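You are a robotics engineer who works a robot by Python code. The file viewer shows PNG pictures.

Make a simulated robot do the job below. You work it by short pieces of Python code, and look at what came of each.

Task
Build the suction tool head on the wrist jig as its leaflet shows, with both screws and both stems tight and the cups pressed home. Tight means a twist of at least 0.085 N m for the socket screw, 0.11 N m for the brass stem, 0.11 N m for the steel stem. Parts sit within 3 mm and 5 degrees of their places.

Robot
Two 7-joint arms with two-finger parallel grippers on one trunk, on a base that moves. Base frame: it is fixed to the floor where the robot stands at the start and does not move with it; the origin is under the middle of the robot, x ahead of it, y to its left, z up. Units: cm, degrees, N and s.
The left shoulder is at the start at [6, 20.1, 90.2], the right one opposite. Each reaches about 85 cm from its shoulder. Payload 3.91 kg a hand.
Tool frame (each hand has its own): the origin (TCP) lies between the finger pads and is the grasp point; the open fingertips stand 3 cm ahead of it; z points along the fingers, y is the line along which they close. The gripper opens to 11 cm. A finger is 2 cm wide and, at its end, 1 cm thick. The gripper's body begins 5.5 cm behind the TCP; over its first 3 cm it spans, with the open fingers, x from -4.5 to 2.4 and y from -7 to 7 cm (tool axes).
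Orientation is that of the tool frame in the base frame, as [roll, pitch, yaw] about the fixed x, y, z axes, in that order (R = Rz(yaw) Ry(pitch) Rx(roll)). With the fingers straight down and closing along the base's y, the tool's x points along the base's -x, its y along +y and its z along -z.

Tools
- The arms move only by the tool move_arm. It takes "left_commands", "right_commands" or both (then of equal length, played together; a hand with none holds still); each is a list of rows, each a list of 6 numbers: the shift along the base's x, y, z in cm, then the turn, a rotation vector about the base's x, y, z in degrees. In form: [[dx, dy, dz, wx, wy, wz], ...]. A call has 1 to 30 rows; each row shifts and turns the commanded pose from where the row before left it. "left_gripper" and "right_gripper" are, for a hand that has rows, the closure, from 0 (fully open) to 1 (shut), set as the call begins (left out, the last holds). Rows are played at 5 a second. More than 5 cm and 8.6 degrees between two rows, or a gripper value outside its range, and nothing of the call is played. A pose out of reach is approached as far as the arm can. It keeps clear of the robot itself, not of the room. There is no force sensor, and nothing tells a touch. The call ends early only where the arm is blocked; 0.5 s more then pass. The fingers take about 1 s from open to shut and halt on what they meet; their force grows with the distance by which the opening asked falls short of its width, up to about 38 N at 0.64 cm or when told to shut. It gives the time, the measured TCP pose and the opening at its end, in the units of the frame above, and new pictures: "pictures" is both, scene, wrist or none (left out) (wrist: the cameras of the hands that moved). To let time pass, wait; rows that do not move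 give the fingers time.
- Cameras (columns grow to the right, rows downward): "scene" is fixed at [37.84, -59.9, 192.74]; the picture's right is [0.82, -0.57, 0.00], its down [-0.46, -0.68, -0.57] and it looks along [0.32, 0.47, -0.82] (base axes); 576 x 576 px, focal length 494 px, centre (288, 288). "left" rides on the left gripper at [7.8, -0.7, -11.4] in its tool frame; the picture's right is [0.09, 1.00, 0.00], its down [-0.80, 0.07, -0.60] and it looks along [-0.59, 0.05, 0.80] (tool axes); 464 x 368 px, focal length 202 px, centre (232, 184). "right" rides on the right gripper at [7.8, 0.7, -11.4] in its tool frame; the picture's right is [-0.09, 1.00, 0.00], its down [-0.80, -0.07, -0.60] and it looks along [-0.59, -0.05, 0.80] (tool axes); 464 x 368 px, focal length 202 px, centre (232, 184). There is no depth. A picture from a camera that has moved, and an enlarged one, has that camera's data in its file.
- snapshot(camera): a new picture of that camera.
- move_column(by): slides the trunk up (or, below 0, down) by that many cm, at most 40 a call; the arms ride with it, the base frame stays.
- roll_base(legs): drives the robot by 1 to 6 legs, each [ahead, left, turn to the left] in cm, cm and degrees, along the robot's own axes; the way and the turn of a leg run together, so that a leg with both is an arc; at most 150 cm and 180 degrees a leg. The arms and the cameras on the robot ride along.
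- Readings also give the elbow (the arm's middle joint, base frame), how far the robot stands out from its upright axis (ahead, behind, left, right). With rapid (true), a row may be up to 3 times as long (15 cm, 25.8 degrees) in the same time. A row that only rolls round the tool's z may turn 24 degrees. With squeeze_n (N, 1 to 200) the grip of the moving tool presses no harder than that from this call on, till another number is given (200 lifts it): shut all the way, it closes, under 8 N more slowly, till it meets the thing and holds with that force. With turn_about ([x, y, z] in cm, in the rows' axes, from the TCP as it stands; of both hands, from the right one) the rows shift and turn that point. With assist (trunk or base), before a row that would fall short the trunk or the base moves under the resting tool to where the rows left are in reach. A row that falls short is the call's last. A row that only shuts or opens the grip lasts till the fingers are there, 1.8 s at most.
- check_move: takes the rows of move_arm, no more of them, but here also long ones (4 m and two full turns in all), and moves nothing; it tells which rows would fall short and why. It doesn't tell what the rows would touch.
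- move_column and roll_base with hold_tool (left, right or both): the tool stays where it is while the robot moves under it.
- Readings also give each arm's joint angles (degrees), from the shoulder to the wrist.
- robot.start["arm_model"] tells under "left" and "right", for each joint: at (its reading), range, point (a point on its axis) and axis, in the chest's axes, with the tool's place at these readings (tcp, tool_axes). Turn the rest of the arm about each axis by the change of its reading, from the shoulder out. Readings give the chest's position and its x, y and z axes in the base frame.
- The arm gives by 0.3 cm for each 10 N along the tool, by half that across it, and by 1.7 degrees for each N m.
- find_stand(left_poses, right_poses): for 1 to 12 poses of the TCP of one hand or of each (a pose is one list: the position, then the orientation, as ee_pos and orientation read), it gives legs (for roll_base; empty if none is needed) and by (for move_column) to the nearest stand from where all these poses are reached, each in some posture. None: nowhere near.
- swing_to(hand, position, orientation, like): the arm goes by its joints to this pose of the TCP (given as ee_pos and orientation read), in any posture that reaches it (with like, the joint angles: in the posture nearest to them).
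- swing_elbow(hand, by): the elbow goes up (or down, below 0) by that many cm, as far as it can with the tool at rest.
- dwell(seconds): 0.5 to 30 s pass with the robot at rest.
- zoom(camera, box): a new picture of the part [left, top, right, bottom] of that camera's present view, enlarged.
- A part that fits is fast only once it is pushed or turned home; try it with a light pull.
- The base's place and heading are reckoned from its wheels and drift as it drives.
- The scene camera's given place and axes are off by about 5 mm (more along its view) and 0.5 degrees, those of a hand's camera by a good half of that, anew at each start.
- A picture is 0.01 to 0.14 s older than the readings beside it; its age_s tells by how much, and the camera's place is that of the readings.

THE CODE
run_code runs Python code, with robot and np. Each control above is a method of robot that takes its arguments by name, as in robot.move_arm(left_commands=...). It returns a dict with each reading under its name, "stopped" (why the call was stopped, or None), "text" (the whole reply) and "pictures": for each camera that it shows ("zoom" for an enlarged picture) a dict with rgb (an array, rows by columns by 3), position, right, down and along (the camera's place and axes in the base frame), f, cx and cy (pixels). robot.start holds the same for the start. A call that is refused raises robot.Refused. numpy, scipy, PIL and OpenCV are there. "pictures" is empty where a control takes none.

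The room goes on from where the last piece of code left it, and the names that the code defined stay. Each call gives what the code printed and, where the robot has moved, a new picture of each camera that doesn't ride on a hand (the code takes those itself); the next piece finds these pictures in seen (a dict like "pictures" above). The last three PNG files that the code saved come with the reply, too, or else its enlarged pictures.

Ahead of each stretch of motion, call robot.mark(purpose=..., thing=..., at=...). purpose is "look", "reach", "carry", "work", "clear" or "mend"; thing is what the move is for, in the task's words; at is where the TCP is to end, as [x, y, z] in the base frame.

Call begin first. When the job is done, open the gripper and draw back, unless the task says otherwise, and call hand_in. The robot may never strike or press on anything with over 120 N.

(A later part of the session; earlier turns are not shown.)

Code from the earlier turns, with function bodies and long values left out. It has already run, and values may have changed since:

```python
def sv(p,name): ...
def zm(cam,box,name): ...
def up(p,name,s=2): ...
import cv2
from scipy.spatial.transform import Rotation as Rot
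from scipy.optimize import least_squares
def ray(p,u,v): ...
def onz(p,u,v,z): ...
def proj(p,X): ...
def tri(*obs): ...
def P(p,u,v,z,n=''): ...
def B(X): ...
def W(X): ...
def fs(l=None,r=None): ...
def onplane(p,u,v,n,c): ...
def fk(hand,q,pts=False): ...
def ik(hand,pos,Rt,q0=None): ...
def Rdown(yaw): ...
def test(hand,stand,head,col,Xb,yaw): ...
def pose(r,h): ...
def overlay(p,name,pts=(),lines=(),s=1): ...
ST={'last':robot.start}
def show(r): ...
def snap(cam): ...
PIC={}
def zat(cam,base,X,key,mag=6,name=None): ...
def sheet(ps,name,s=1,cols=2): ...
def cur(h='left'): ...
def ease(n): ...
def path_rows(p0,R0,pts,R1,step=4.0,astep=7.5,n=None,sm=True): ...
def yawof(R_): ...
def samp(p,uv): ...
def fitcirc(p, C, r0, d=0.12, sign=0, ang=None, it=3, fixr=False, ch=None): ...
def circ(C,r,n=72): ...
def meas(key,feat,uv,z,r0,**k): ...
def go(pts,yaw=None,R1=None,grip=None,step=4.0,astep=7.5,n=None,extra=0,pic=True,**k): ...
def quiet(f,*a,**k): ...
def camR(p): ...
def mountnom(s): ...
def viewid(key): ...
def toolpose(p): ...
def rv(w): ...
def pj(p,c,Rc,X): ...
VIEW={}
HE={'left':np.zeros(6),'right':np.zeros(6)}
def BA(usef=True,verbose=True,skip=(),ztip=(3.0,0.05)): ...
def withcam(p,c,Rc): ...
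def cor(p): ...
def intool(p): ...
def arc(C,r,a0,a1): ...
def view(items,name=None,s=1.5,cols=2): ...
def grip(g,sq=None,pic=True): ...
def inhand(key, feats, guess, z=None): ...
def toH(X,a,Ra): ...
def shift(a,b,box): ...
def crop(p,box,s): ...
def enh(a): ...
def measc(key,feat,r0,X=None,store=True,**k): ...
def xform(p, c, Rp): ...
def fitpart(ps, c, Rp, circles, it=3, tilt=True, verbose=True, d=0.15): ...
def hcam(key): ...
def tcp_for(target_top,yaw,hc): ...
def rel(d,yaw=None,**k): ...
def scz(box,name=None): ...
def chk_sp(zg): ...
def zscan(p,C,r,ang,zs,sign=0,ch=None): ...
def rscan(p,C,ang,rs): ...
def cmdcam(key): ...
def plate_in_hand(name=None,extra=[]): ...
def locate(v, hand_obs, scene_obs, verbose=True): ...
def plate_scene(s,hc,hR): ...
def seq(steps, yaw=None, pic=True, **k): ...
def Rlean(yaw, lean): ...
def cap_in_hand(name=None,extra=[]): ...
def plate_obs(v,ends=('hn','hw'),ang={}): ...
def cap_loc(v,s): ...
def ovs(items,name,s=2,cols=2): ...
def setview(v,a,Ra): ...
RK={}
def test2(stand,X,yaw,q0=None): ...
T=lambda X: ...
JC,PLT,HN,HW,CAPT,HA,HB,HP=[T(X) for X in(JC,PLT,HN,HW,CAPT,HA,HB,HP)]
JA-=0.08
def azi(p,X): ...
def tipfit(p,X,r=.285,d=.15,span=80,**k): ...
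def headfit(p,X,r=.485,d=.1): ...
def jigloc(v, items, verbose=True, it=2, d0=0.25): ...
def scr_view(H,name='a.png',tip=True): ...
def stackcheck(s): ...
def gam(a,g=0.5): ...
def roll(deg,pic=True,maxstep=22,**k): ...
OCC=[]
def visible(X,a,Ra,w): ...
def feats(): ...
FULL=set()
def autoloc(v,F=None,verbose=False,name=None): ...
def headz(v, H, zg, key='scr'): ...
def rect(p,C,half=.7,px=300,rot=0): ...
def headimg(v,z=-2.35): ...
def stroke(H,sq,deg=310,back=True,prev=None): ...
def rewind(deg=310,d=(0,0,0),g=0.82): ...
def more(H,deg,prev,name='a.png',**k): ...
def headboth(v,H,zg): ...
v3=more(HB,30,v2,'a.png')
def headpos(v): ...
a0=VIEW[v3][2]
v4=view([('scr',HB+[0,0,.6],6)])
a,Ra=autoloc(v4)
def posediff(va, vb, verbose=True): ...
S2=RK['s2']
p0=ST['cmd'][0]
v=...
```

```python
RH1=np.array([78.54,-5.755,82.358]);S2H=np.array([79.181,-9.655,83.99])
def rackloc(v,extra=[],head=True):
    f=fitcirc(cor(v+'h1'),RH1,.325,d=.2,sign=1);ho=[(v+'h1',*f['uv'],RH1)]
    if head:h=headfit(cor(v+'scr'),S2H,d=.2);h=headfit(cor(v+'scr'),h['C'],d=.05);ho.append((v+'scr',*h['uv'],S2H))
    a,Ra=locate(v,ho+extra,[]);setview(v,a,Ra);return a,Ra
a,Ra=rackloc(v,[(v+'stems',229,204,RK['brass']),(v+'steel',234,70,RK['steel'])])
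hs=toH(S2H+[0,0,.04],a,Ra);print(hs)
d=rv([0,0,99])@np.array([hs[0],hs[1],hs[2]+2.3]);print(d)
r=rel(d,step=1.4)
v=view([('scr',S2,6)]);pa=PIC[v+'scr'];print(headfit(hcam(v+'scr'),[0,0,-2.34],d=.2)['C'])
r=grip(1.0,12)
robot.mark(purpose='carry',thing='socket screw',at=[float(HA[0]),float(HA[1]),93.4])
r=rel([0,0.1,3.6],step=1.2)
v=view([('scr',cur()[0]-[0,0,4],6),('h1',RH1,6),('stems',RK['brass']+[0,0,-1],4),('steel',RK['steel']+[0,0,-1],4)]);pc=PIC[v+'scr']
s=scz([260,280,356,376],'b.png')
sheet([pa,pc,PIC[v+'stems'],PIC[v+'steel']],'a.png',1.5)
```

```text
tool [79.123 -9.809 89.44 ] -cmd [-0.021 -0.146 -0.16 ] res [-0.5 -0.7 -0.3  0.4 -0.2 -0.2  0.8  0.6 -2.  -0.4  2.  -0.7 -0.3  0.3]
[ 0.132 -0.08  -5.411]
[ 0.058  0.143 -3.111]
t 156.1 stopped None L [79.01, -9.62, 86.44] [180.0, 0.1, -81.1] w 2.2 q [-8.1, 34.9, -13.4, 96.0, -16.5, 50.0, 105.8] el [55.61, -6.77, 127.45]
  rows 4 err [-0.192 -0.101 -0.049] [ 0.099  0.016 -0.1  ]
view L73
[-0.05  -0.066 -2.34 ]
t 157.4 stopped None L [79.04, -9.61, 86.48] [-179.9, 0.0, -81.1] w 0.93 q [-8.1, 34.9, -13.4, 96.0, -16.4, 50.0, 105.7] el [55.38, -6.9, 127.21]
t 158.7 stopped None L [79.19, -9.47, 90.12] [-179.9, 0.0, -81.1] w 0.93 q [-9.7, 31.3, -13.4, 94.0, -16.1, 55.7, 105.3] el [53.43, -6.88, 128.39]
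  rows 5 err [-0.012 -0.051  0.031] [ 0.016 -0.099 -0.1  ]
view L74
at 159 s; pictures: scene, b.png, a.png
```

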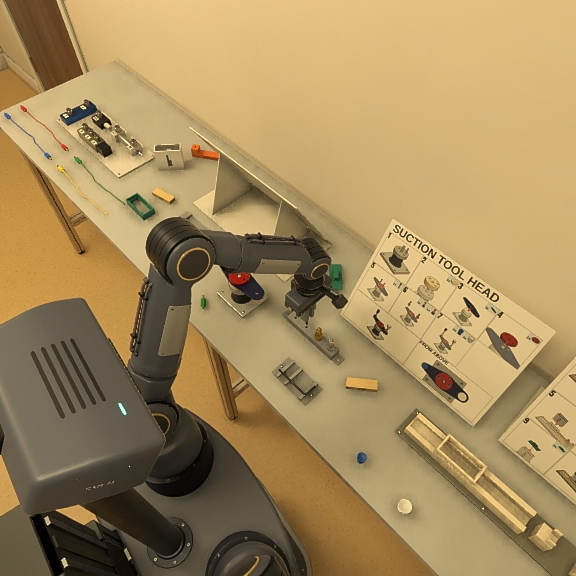

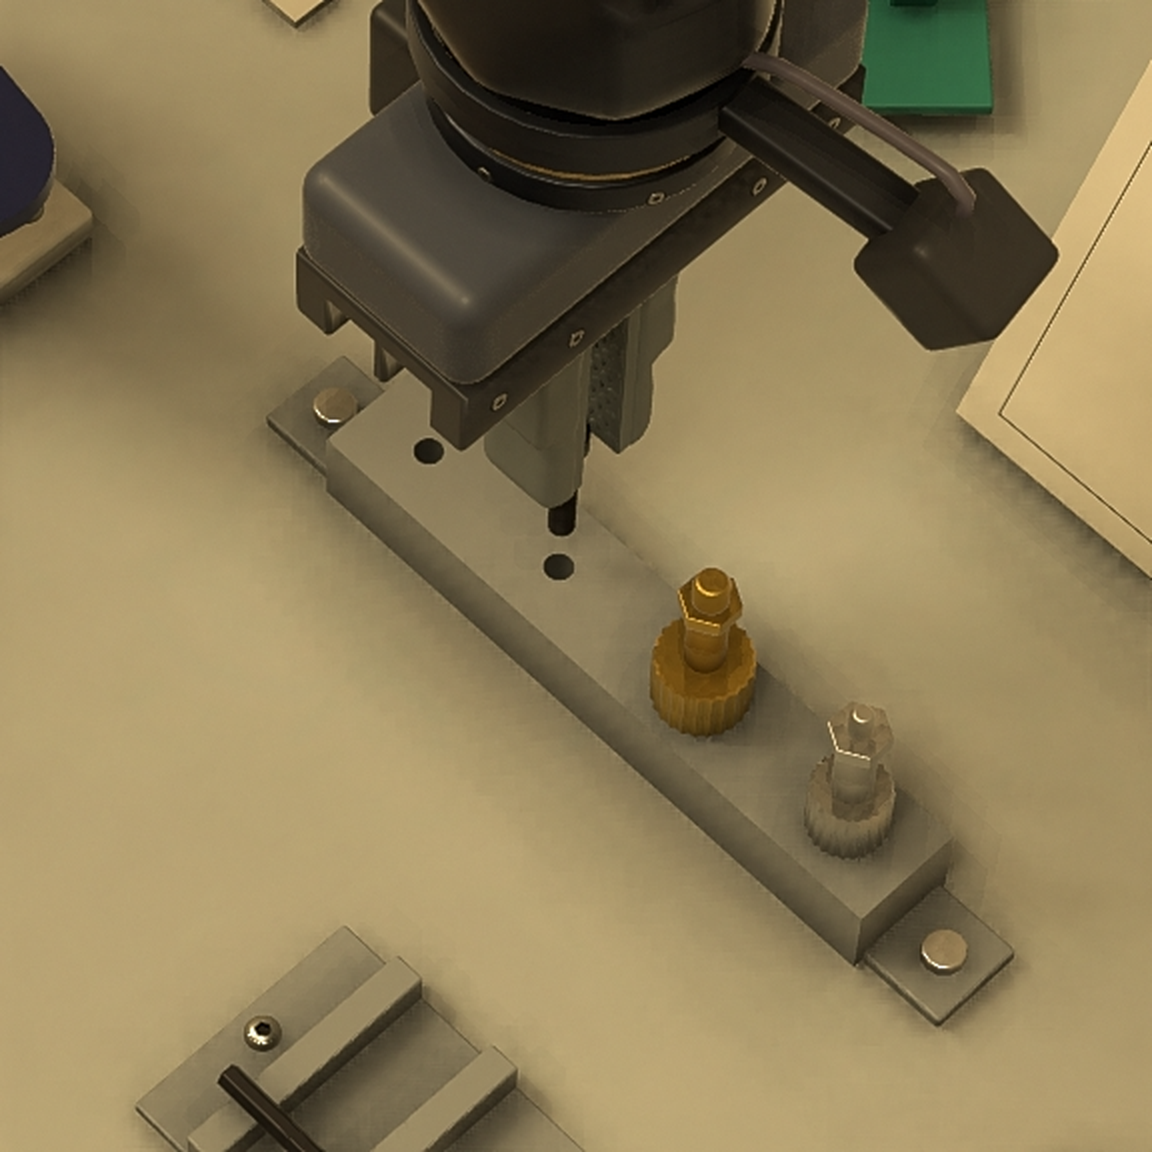

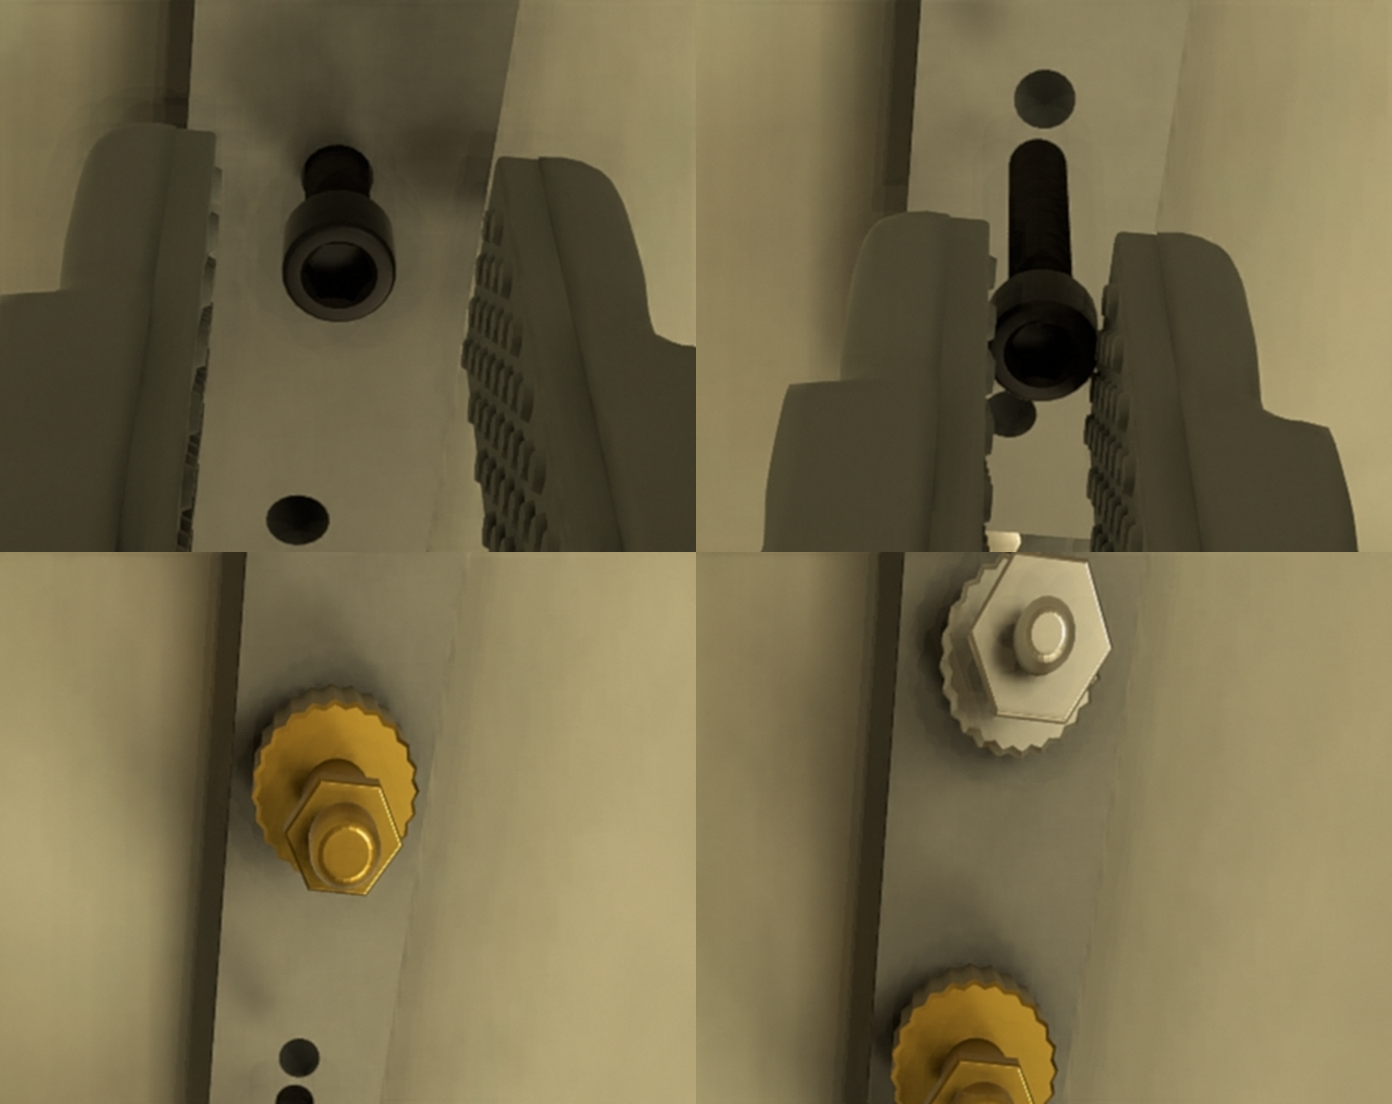

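```python
RH2=fitcirc(cor(s),RK['s2b'],.325,d=.1,sign=1)['C'];f=fitcirc(cor(v+'scr'),RH2,.325,d=.2,sign=1);print(RH2,f['C'])
a,Ra=locate(v,[(v+'scr',*f['uv'],RH2),(v+'stems',347/1.5,(853-552)/1.5,RK['brass']),(v+'steel',(1046-696)/1.5,(632-552)/1.5,RK['steel'])],[]);setview(v,a,Ra)
t1=tipfit(cor(v+'scr'),onz(cor(v+'scr'),(1038-696)/1.5,168/1.5,83.9));t2=tipfit(cor(s),onz(cor(s),561.5/2,525/2,83.9))
X,e=tri((cor(v+'scr'),*t1['uv']),(cor(s),*t2['uv']));print('tip',X,e,'in hand',toH(X,a,Ra))
q=hcam(v+'scr');print(headfit(q,[-.05,0,-2.34],d=.15)['C'],tipfit(q,[0,0,-6.11],d=.2)['C'])
ST['tip']=toH(X,a,Ra)
Y0=176;Ph=HA+[0.0,0.1,.55]-rv([0,0,Y0])@ST['tip'];print(Ph)
p0=ST['cmd'][0]
r=go([[p0[0]-.3,p0[1]+.5,98],[73.5,3,98.6],[Ph[0],Ph[1],98],Ph],yaw=Y0,step=3,astep=8.3)
def scr_view(H,name='a.png',tip=True):
    v=view([('scr',cur()[0]-[0,0,4.5],6)])
    a,Ra=autoloc(v,[x for x in feats() if np.linalg.norm(x[1]-H)>.01 or tip])
    print('tool-hole',a-H,'tool-cmd',a-ST['cmd'][0],'tilt',Rot.from_matrix(Ra@ST['cmd'][1].T).as_rotvec(degrees=True))
    s=scz([195,235,291,331]);L=[]
    if tip:
        Xt=a+Ra@Rdown(0).T@ST['tip'];t1=tipfit(cor(v+'scr'),Xt,d=.08);print('tip pred',Xt-H,'seen',t1['C']-H,t1['n'])
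    u,w=proj(cor(s),H).astype(int)
    sheet([crop(PIC[v+'scr'],(0,0,464,368),2),crop(PIC[s],(u-77,w-80,u+77,w+42),6)],name)
    return v,s,a,Ra
FULL.add('a')
v,s,a,Ra=scr_view(HA);stackcheck(s)
```

```text
[79.146 -9.704 82.36 ] [79.179 -9.647 82.36 ]
tool [79.2   -9.569 90.088] -cmd [-0.002 -0.149 -0.002] res [-0.5 -0.6 -0.1 -0.1 -0.1 -0.3 -0.2 -0.2  0.1  0.1  0.2 -0. ]
tip [79.213 -9.616 83.937] [0.0031751920764596687, 0.003175192076474717] in hand [-0.051 -0.001 -6.151]
[-0.088 -0.012 -2.34 ] [-0.072 -0.004 -6.11 ]
[71.448  7.442 96.751]
t 161.6 stopped None L [71.37, 7.26, 96.56] [179.9, 0.2, -3.9] w 0.93 q [-6.5, 16.5, -34.2, 93.6, -9.8, 64.1, 152.8] el [45.66, -4.07, 130.85]
  rows 12 err [-0.078 -0.182 -0.191] [-0.086  0.206  0.1  ]
view L75
tool-hole [-0.027 -0.189  6.644] tool-cmd [ 0.024 -0.291 -0.056] tilt [-0.023  0.096  0.101]
tip pred [ 0.014 -0.193  0.494] seen [ 0.021 -0.193  0.494] 41
cap c [-0.066 -0.019  0.   ] 54; cap p [-0.058 -0.059  0.   ] 46; cap a [-0.028  0.046  0.   ] 36; cap rim [-0.073 -0.025  0.   ] 32; hn [-0.027 -0.014  0.   ] 50; hw [-0.014  0.025  0.   ] 48;
at 162 s; pictures: scene, a.png
```

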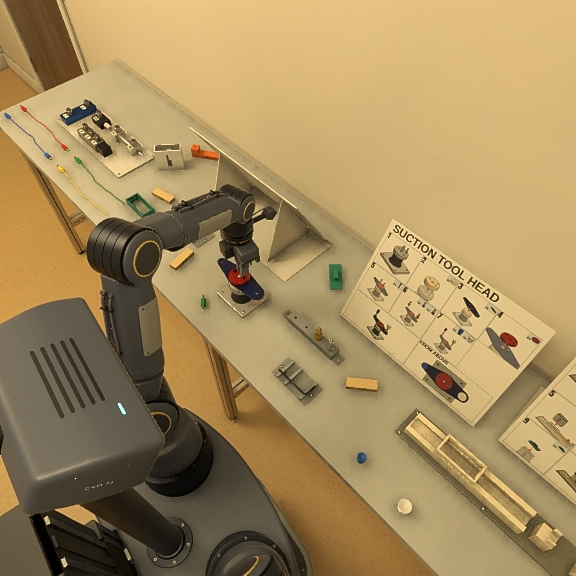

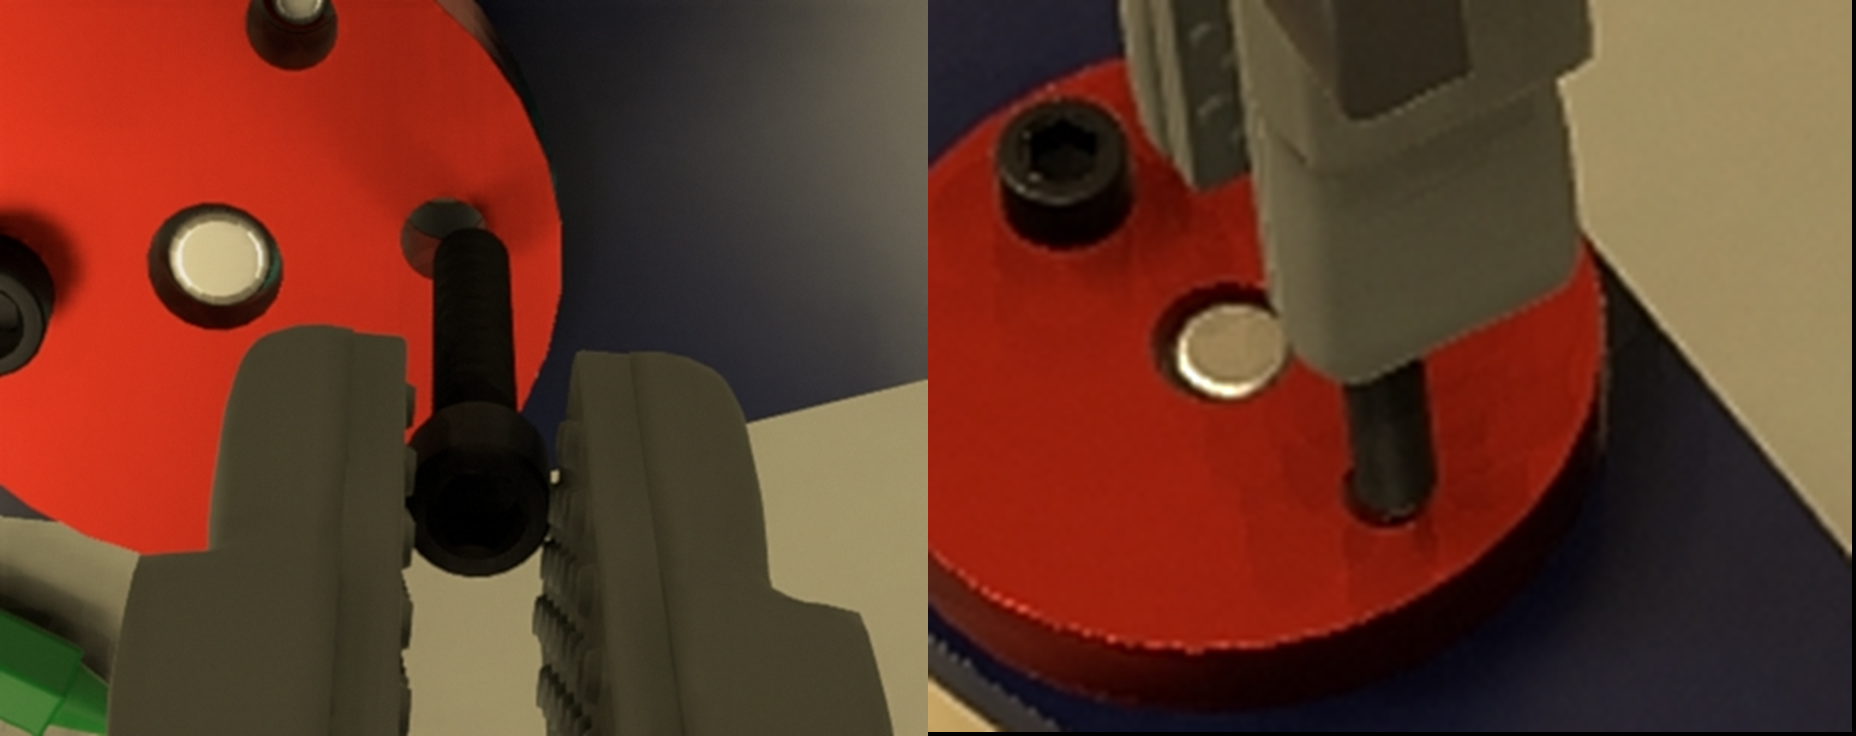

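```python
r=seq([[-.03,.17,-.15],[0,0,-.15]])
v,s,a,Ra=scr_view(HA)
```

```text
t 162.4 stopped None L [71.34, 7.44, 96.5] [180.0, 0.2, -4.0] w 0.93 q [-5.9, 16.7, -34.3, 93.7, -9.5, 63.6, 152.2] el [45.95, -3.85, 130.93]
  rows 2 err [-0.078 -0.172  0.049] [0.014 0.2   0.   ]
view L76
tool-hole [-0.092  0.07   6.368] tool-cmd [-0.011 -0.202 -0.033] tilt [-0.003  0.138  0.054]
tip pred [-0.056  0.068  0.217] seen [-0.044  0.066  0.217] 41
at 162 s; pictures: scene, a.png
```

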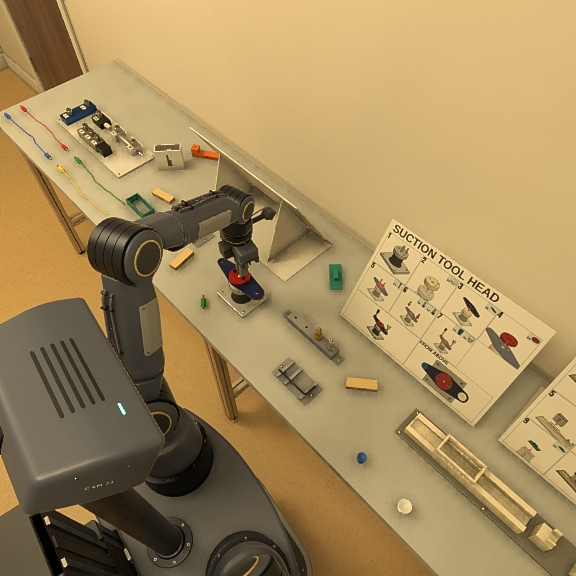

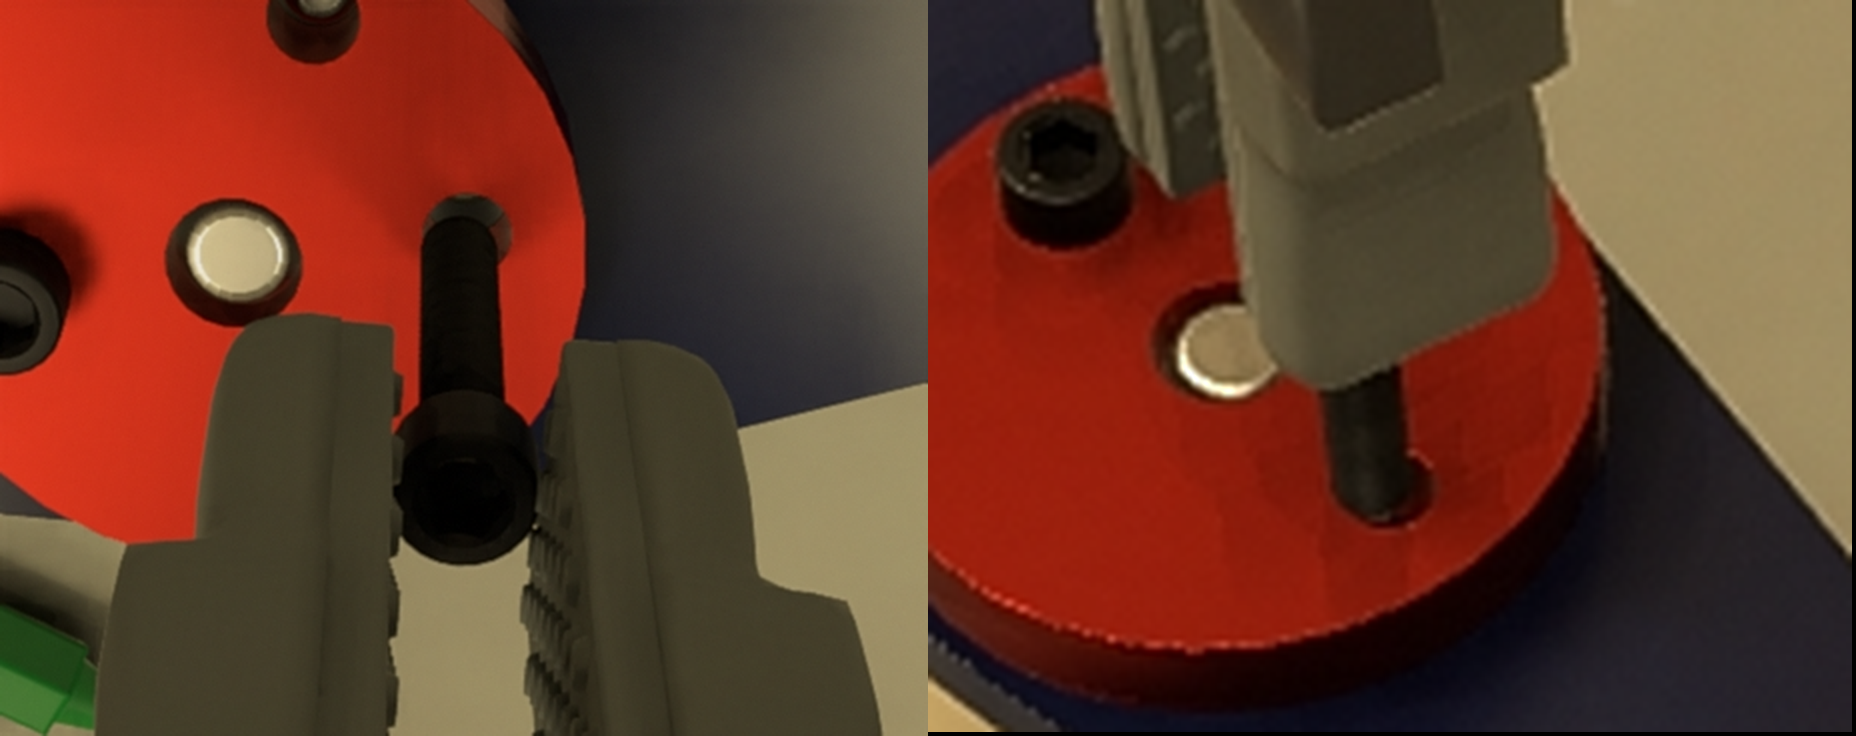

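```python
r=seq([[.05,-.09,-.08],[0,0,-.2],[0,0,-.25],[0,0,-.3]])
v,s,a,Ra=scr_view(HA,tip=False)
q=hcam(v+'scr');print(headfit(q,[-.08,0,-2.34])['C'])
```

```text
t 163.6 stopped None L [71.45, 7.42, 95.52] [179.9, 0.3, -4.0] w 0.93 q [-5.4, 17.6, -34.3, 94.3, -9.1, 62.2, 151.9] el [46.55, -3.83, 130.78]
  rows 4 err [-0.018 -0.102 -0.101] [-0.079  0.306  0.   ]
view L77
tool-hole [0.006 0.041 5.517] tool-cmd [ 0.037 -0.141 -0.053] tilt [0.015 0.179 0.059]
[-0.089 -0.009 -2.34 ]
at 164 s; pictures: scene, a.png
```

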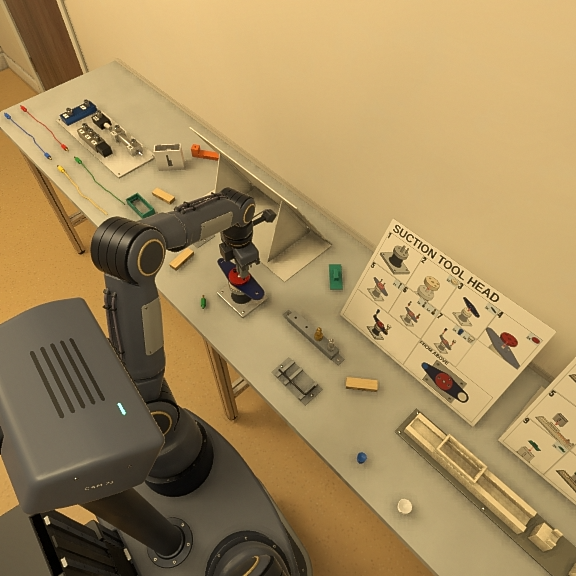

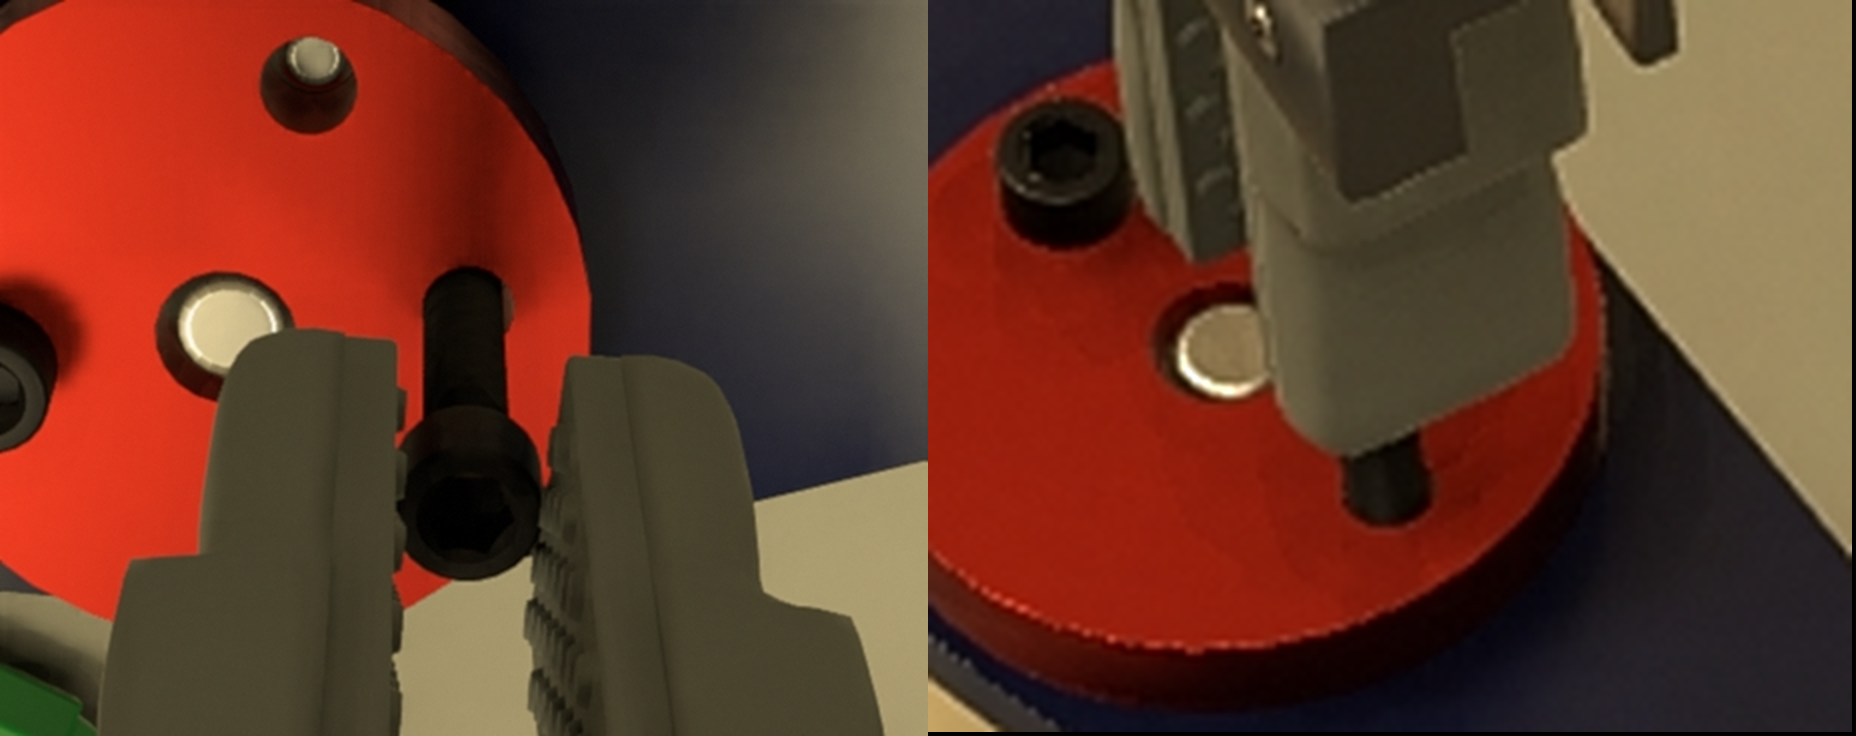

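```python
r=seq([[-.02,-.05,-.2],[0,-.03,-.5],[0,-.02,-.6],[0,0,-.5],[0,0,-.4],[0,0,-.2]])
v,s,a,Ra=scr_view(HA,tip=False)
q=hcam(v+'scr');print(headfit(q,[-.08,0,-2.34])['C']);vA0=v
```

```text
t 164.8 stopped None L [71.48, 7.31, 93.49] [180.0, 0.2, -4.0] w 0.93 q [-4.2, 19.4, -34.2, 96.2, -8.1, 58.4, 151.2] el [47.3, -3.81, 130.32]
  rows 6 err [ 0.032 -0.112  0.269] [0.014 0.2   0.   ]
view L78
tool-hole [-0.009 -0.03   3.392] tool-cmd [ 0.043 -0.112  0.221] tilt [0.033 0.084 0.043]
[-0.119 -0.016 -2.34 ]
at 165 s; pictures: scene, a.png
```

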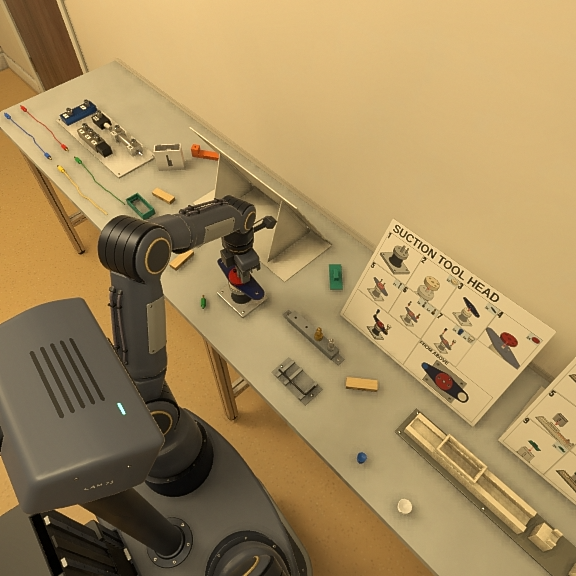

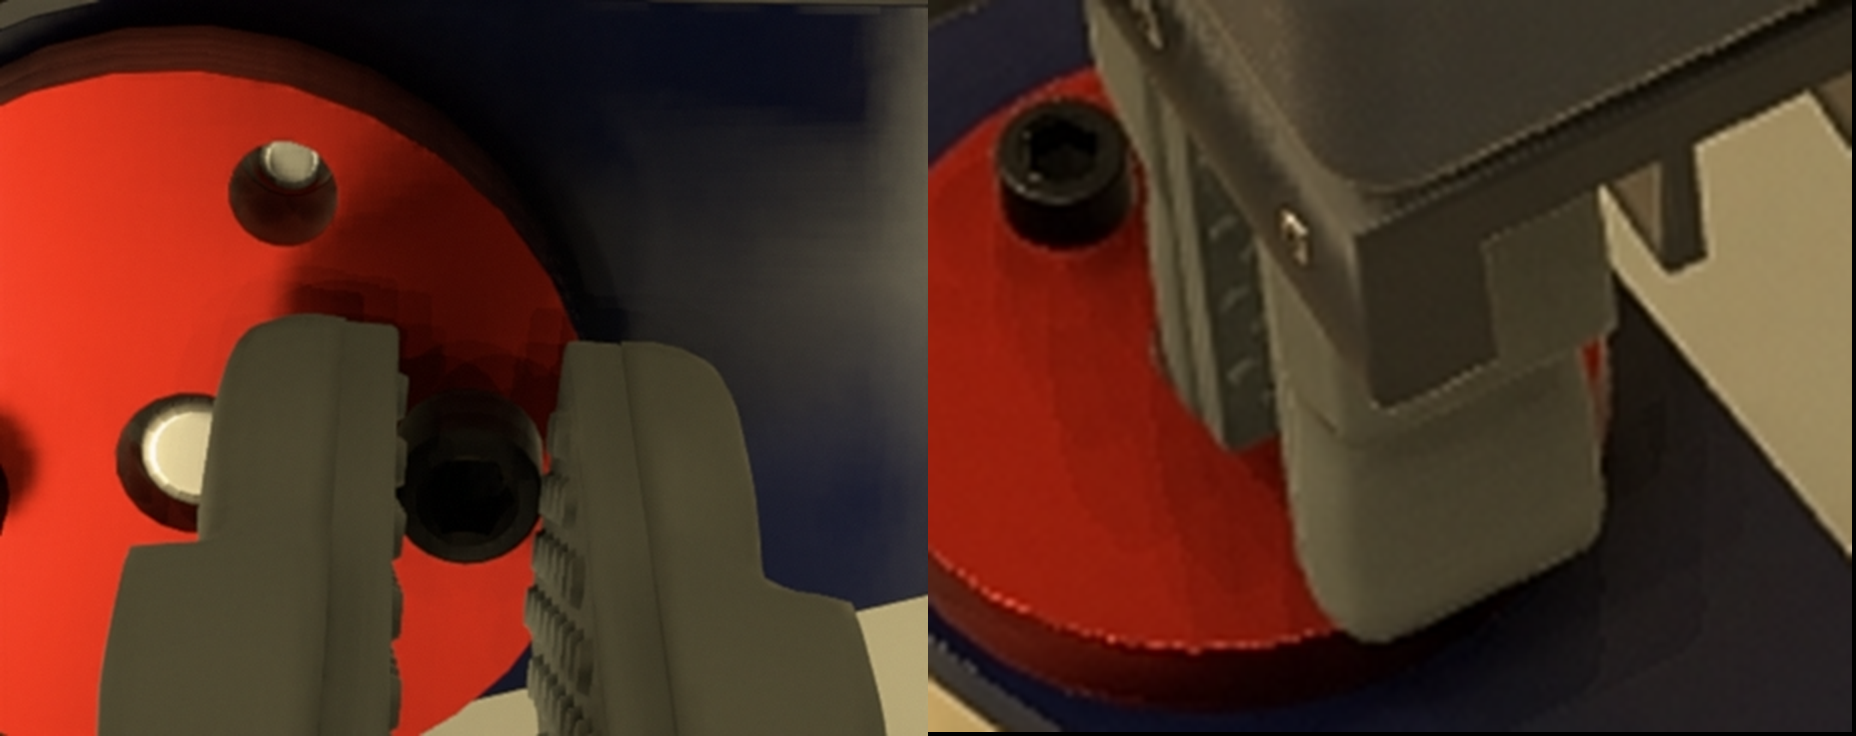

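```python
robot.mark(purpose='work',thing='socket screw',at=[float(HA[0]),float(HA[1]),93.2])
v1=more(HA,310,vA0,'a.png');print(headboth(vA0,HA,1.0),headboth(v1,HA,.92))
```

```text
t 168.7 stopped None L [71.52, 7.36, 93.36] [180.0, -0.1, 46.3] w 0.88 q [35.2, 17.2, 15.5, 96.5, -26.6, 61.8, -143.7] el [43.96, 2.23, 128.65]
  rows 17 err [ 0.072 -0.062  0.139] [ 0.072 -0.069  0.3  ]
view L79
after [ 0.039 -0.021  3.303] [-0.031 -0.01  -2.35 ] yaw lag 0.32084725067034015
[0.87, 0.32] [0.88, 0.325]
at 169 s; pictures: scene, a.png
```

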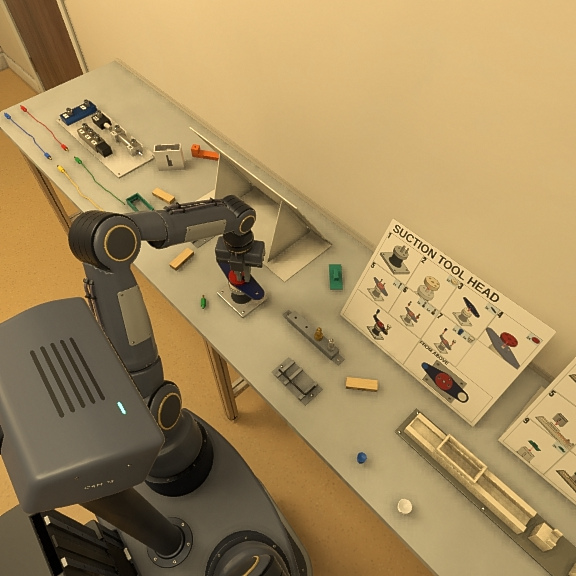

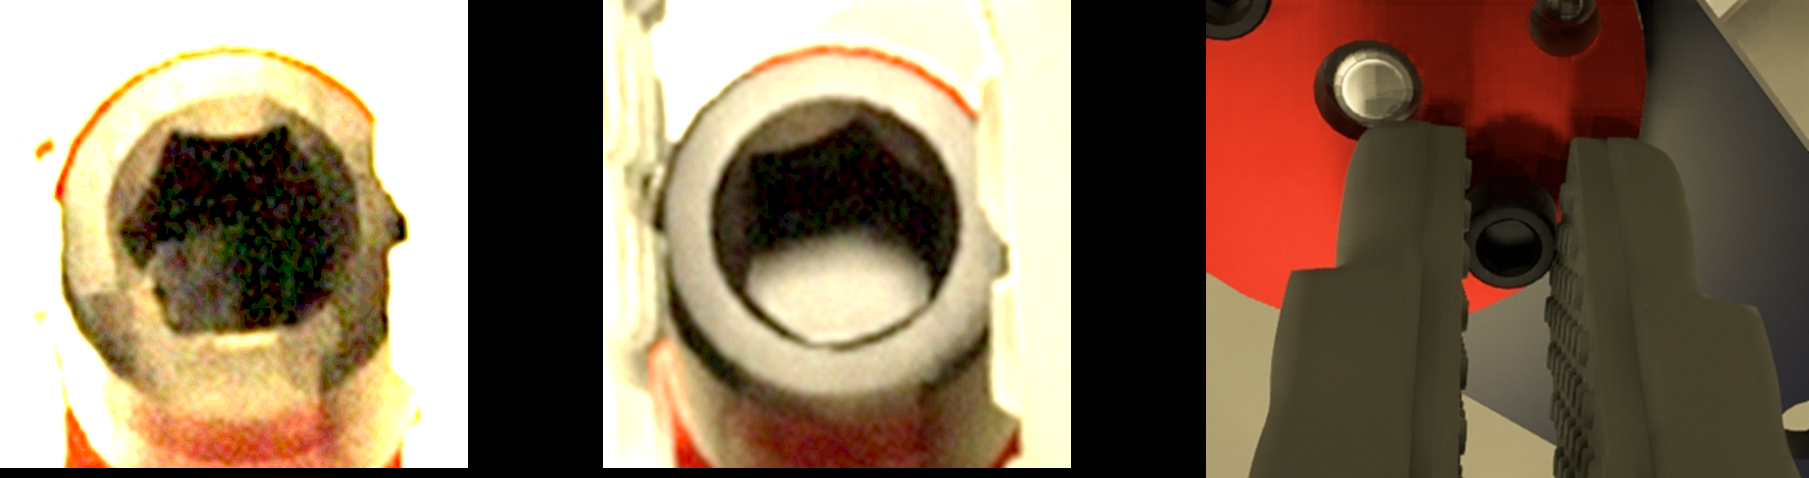

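```python
def headpos(v,g=[-.03,-.01,-2.35]):
    q=hcam(v+'scr');f=headfit(q,g,d=.15);f=headfit(q,f['C'],d=.04);return f['C']
a0=VIEW[v1][2]
r=seq([[0,0,.2],[0,0,.22],[0,0,.2]])
v2=view([('scr',HA+[0,0,.8],6)]);a,Ra=autoloc(v2);print('rise',a-a0,'cmd-actual',ST['cmd'][0]-a,headpos(v1),headpos(v2));posediff(v1,v2)
sheet([gam(PIC[v1+'scr']['rgb'],.7),gam(PIC[v2+'scr']['rgb'],.7)],'a.png',2)
```

```text
t 169.6 stopped None L [71.45, 7.35, 93.43] [179.8, 0.2, 45.9] w 0.9 q [35.4, 17.1, 15.6, 96.3, -26.1, 62.4, -144.5] el [43.96, 2.23, 128.65]
  rows 3 err [ 0.002 -0.072 -0.411] [-0.283 -0.005 -0.1  ]
view L80
rise [-0.001 -0.006  0.105] cmd-actual [-0.09   0.109  0.382] [-0.031 -0.01  -2.35 ] [-0.107 -0.015 -2.35 ]
L79 L80 d [-0.007 -0.003  0.075 -0.387  0.28  -0.43 ] sd yaw 0.012 77
at 170 s; pictures: scene, a.png
```

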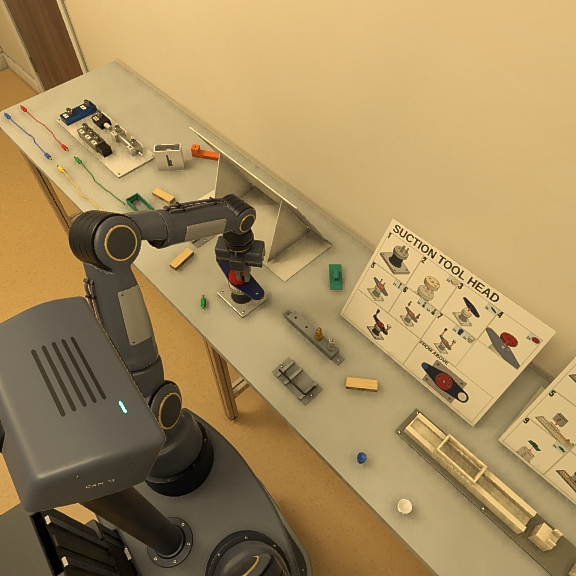

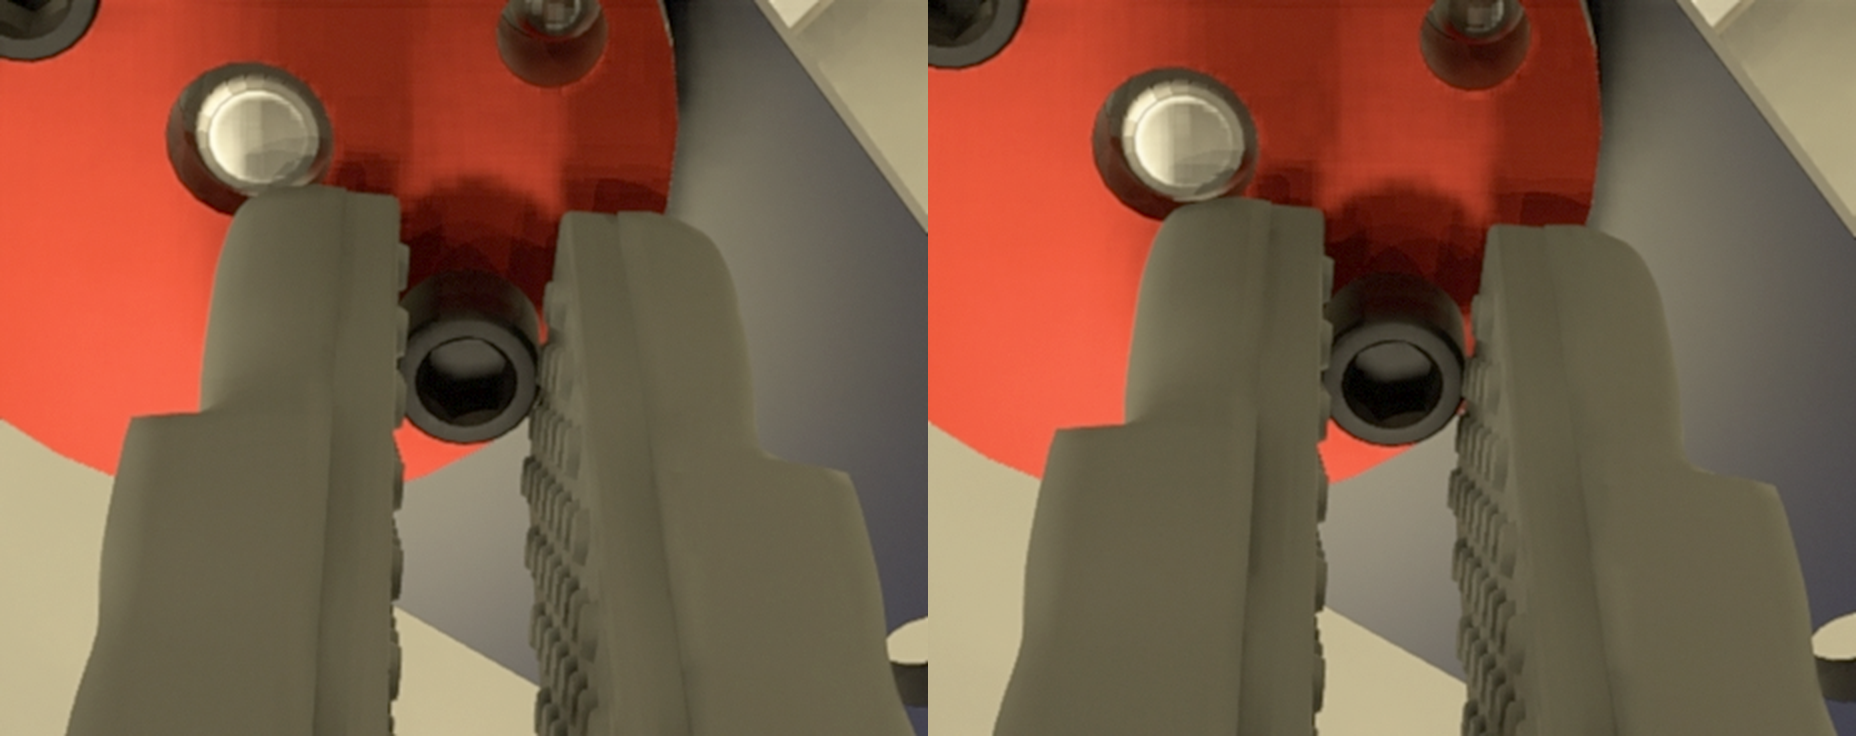

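```python
print(ST['cmd'][0], yawof(ST['cmd'][1]))
print(ST['last']['text'])
```

```text
[71.448  7.422 93.841] -134.0
t: 169.6
left_ee_pos: [71.45, 7.35, 93.43]
left_orientation: [179.8, 0.2, 45.9]
left_width: 0.9
left_joint angles: [35.4, 17.1, 15.6, 96.3, -26.1, 62.4, -144.5]
left_elbow: [43.96, 2.23, 128.65]
right_ee_pos: [46.43, -79.31, 102.12]
right_orientation: [-180.0, -0.2, -179.1]
right_width: 10.99
right_joint angles: [-1.4, -32.2, -34.7, 115.3, -35.2, 82.2, -28.8]
right_elbow: [19.08, -65.36, 126.34]
left joints allow a turn about the tool's z of: [30.0, -330.0]
trunk travel left (down, up): [-44.5, 14.5]
robot x, y, heading: [30.38, -34.26, 0.9]
stands out: [49.0, 28.7, 49.7, 52.2]
chest position: [30.65, -34.32, 100.11]
chest axes: [[0.9999, 0.0165, -0.0015], [-0.0165, 0.9999, -0.0005], [0.0015, 0.0005, 1.0]]
at 170 s; pictures: none, as the robot has not moved
```

```python
robot.mark(purpose='work',thing='socket screw 2',at=[71.45,7.42,93.2])
r=rewind(320,d=(0,0,-0.64))
v=view([('scr',HA+[0,0,.7],6)],'a.png');a,R_=autoloc(v);print(a-HA,yawof(R_))
print(headboth(v) if False else '')
i0,c0=headimg(v);print(c0)
```

```text
t 170.6 stopped None L [71.21, 7.44, 93.9] [179.9, -0.2, 45.9] w 1.97 q [35.4, 16.5, 15.7, 96.4, -26.2, 62.5, -144.5] el [43.93, 2.38, 128.8]
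t 174.4 stopped None L [71.46, 7.17, 93.23] [180.0, 0.2, 6.3] w 1.97 q [-4.4, 19.7, -34.6, 96.4, -8.0, 58.1, 161.5] el [47.42, -3.88, 130.46]
  rows 17 err [ 0.012 -0.252  0.029] [-0.021  0.199  0.3  ]
view L81
[-0.033 -0.093  3.161] -173.69417297937582

[-0.048 -0.055 -2.35 ]
at 174 s; pictures: scene, a.png
```

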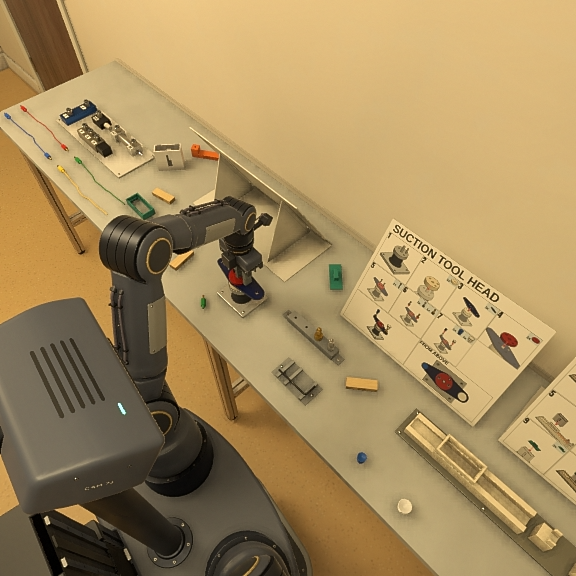

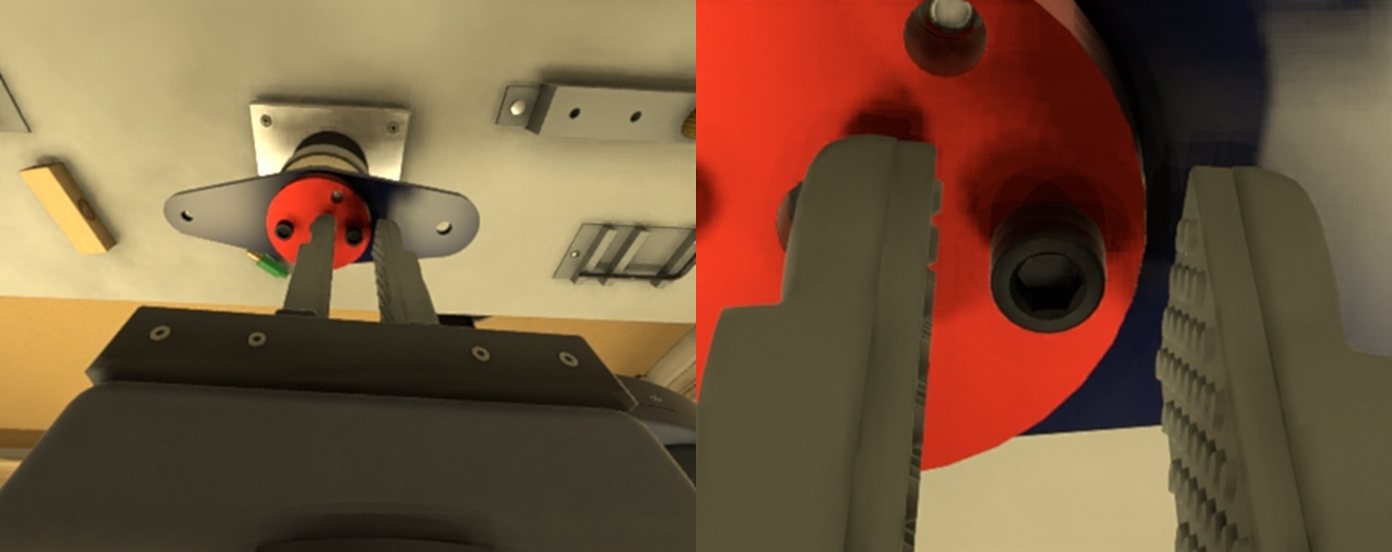

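```python
v0,v1=stroke(HA,15,320)
```

```text
t 175.5 stopped None L [71.44, 7.22, 93.22] [-180.0, 0.3, 5.9] w 0.89 q [-4.3, 19.8, -34.5, 96.2, -8.0, 58.3, 160.9] el [47.48, -3.76, 130.24]
view L82
t 179.3 stopped None L [71.34, 7.34, 93.13] [179.8, 0.0, 45.9] w 0.89 q [34.3, 17.2, 14.2, 96.8, -26.1, 61.3, -144.6] el [44.24, 2.32, 128.6]
  rows 17 err [-0.108 -0.082 -0.071] [-0.139 -0.144 -0.1  ]
view L83
before: tool-hole [-0.06  -0.041  3.158] head in hand [-0.075 -0.002 -2.35 ] | after [-0.001 -0.066  3.102] [-0.024  0.002 -2.35 ] yaw lag -0.06071257532514096
at 179 s; pictures: scene, a.png
```

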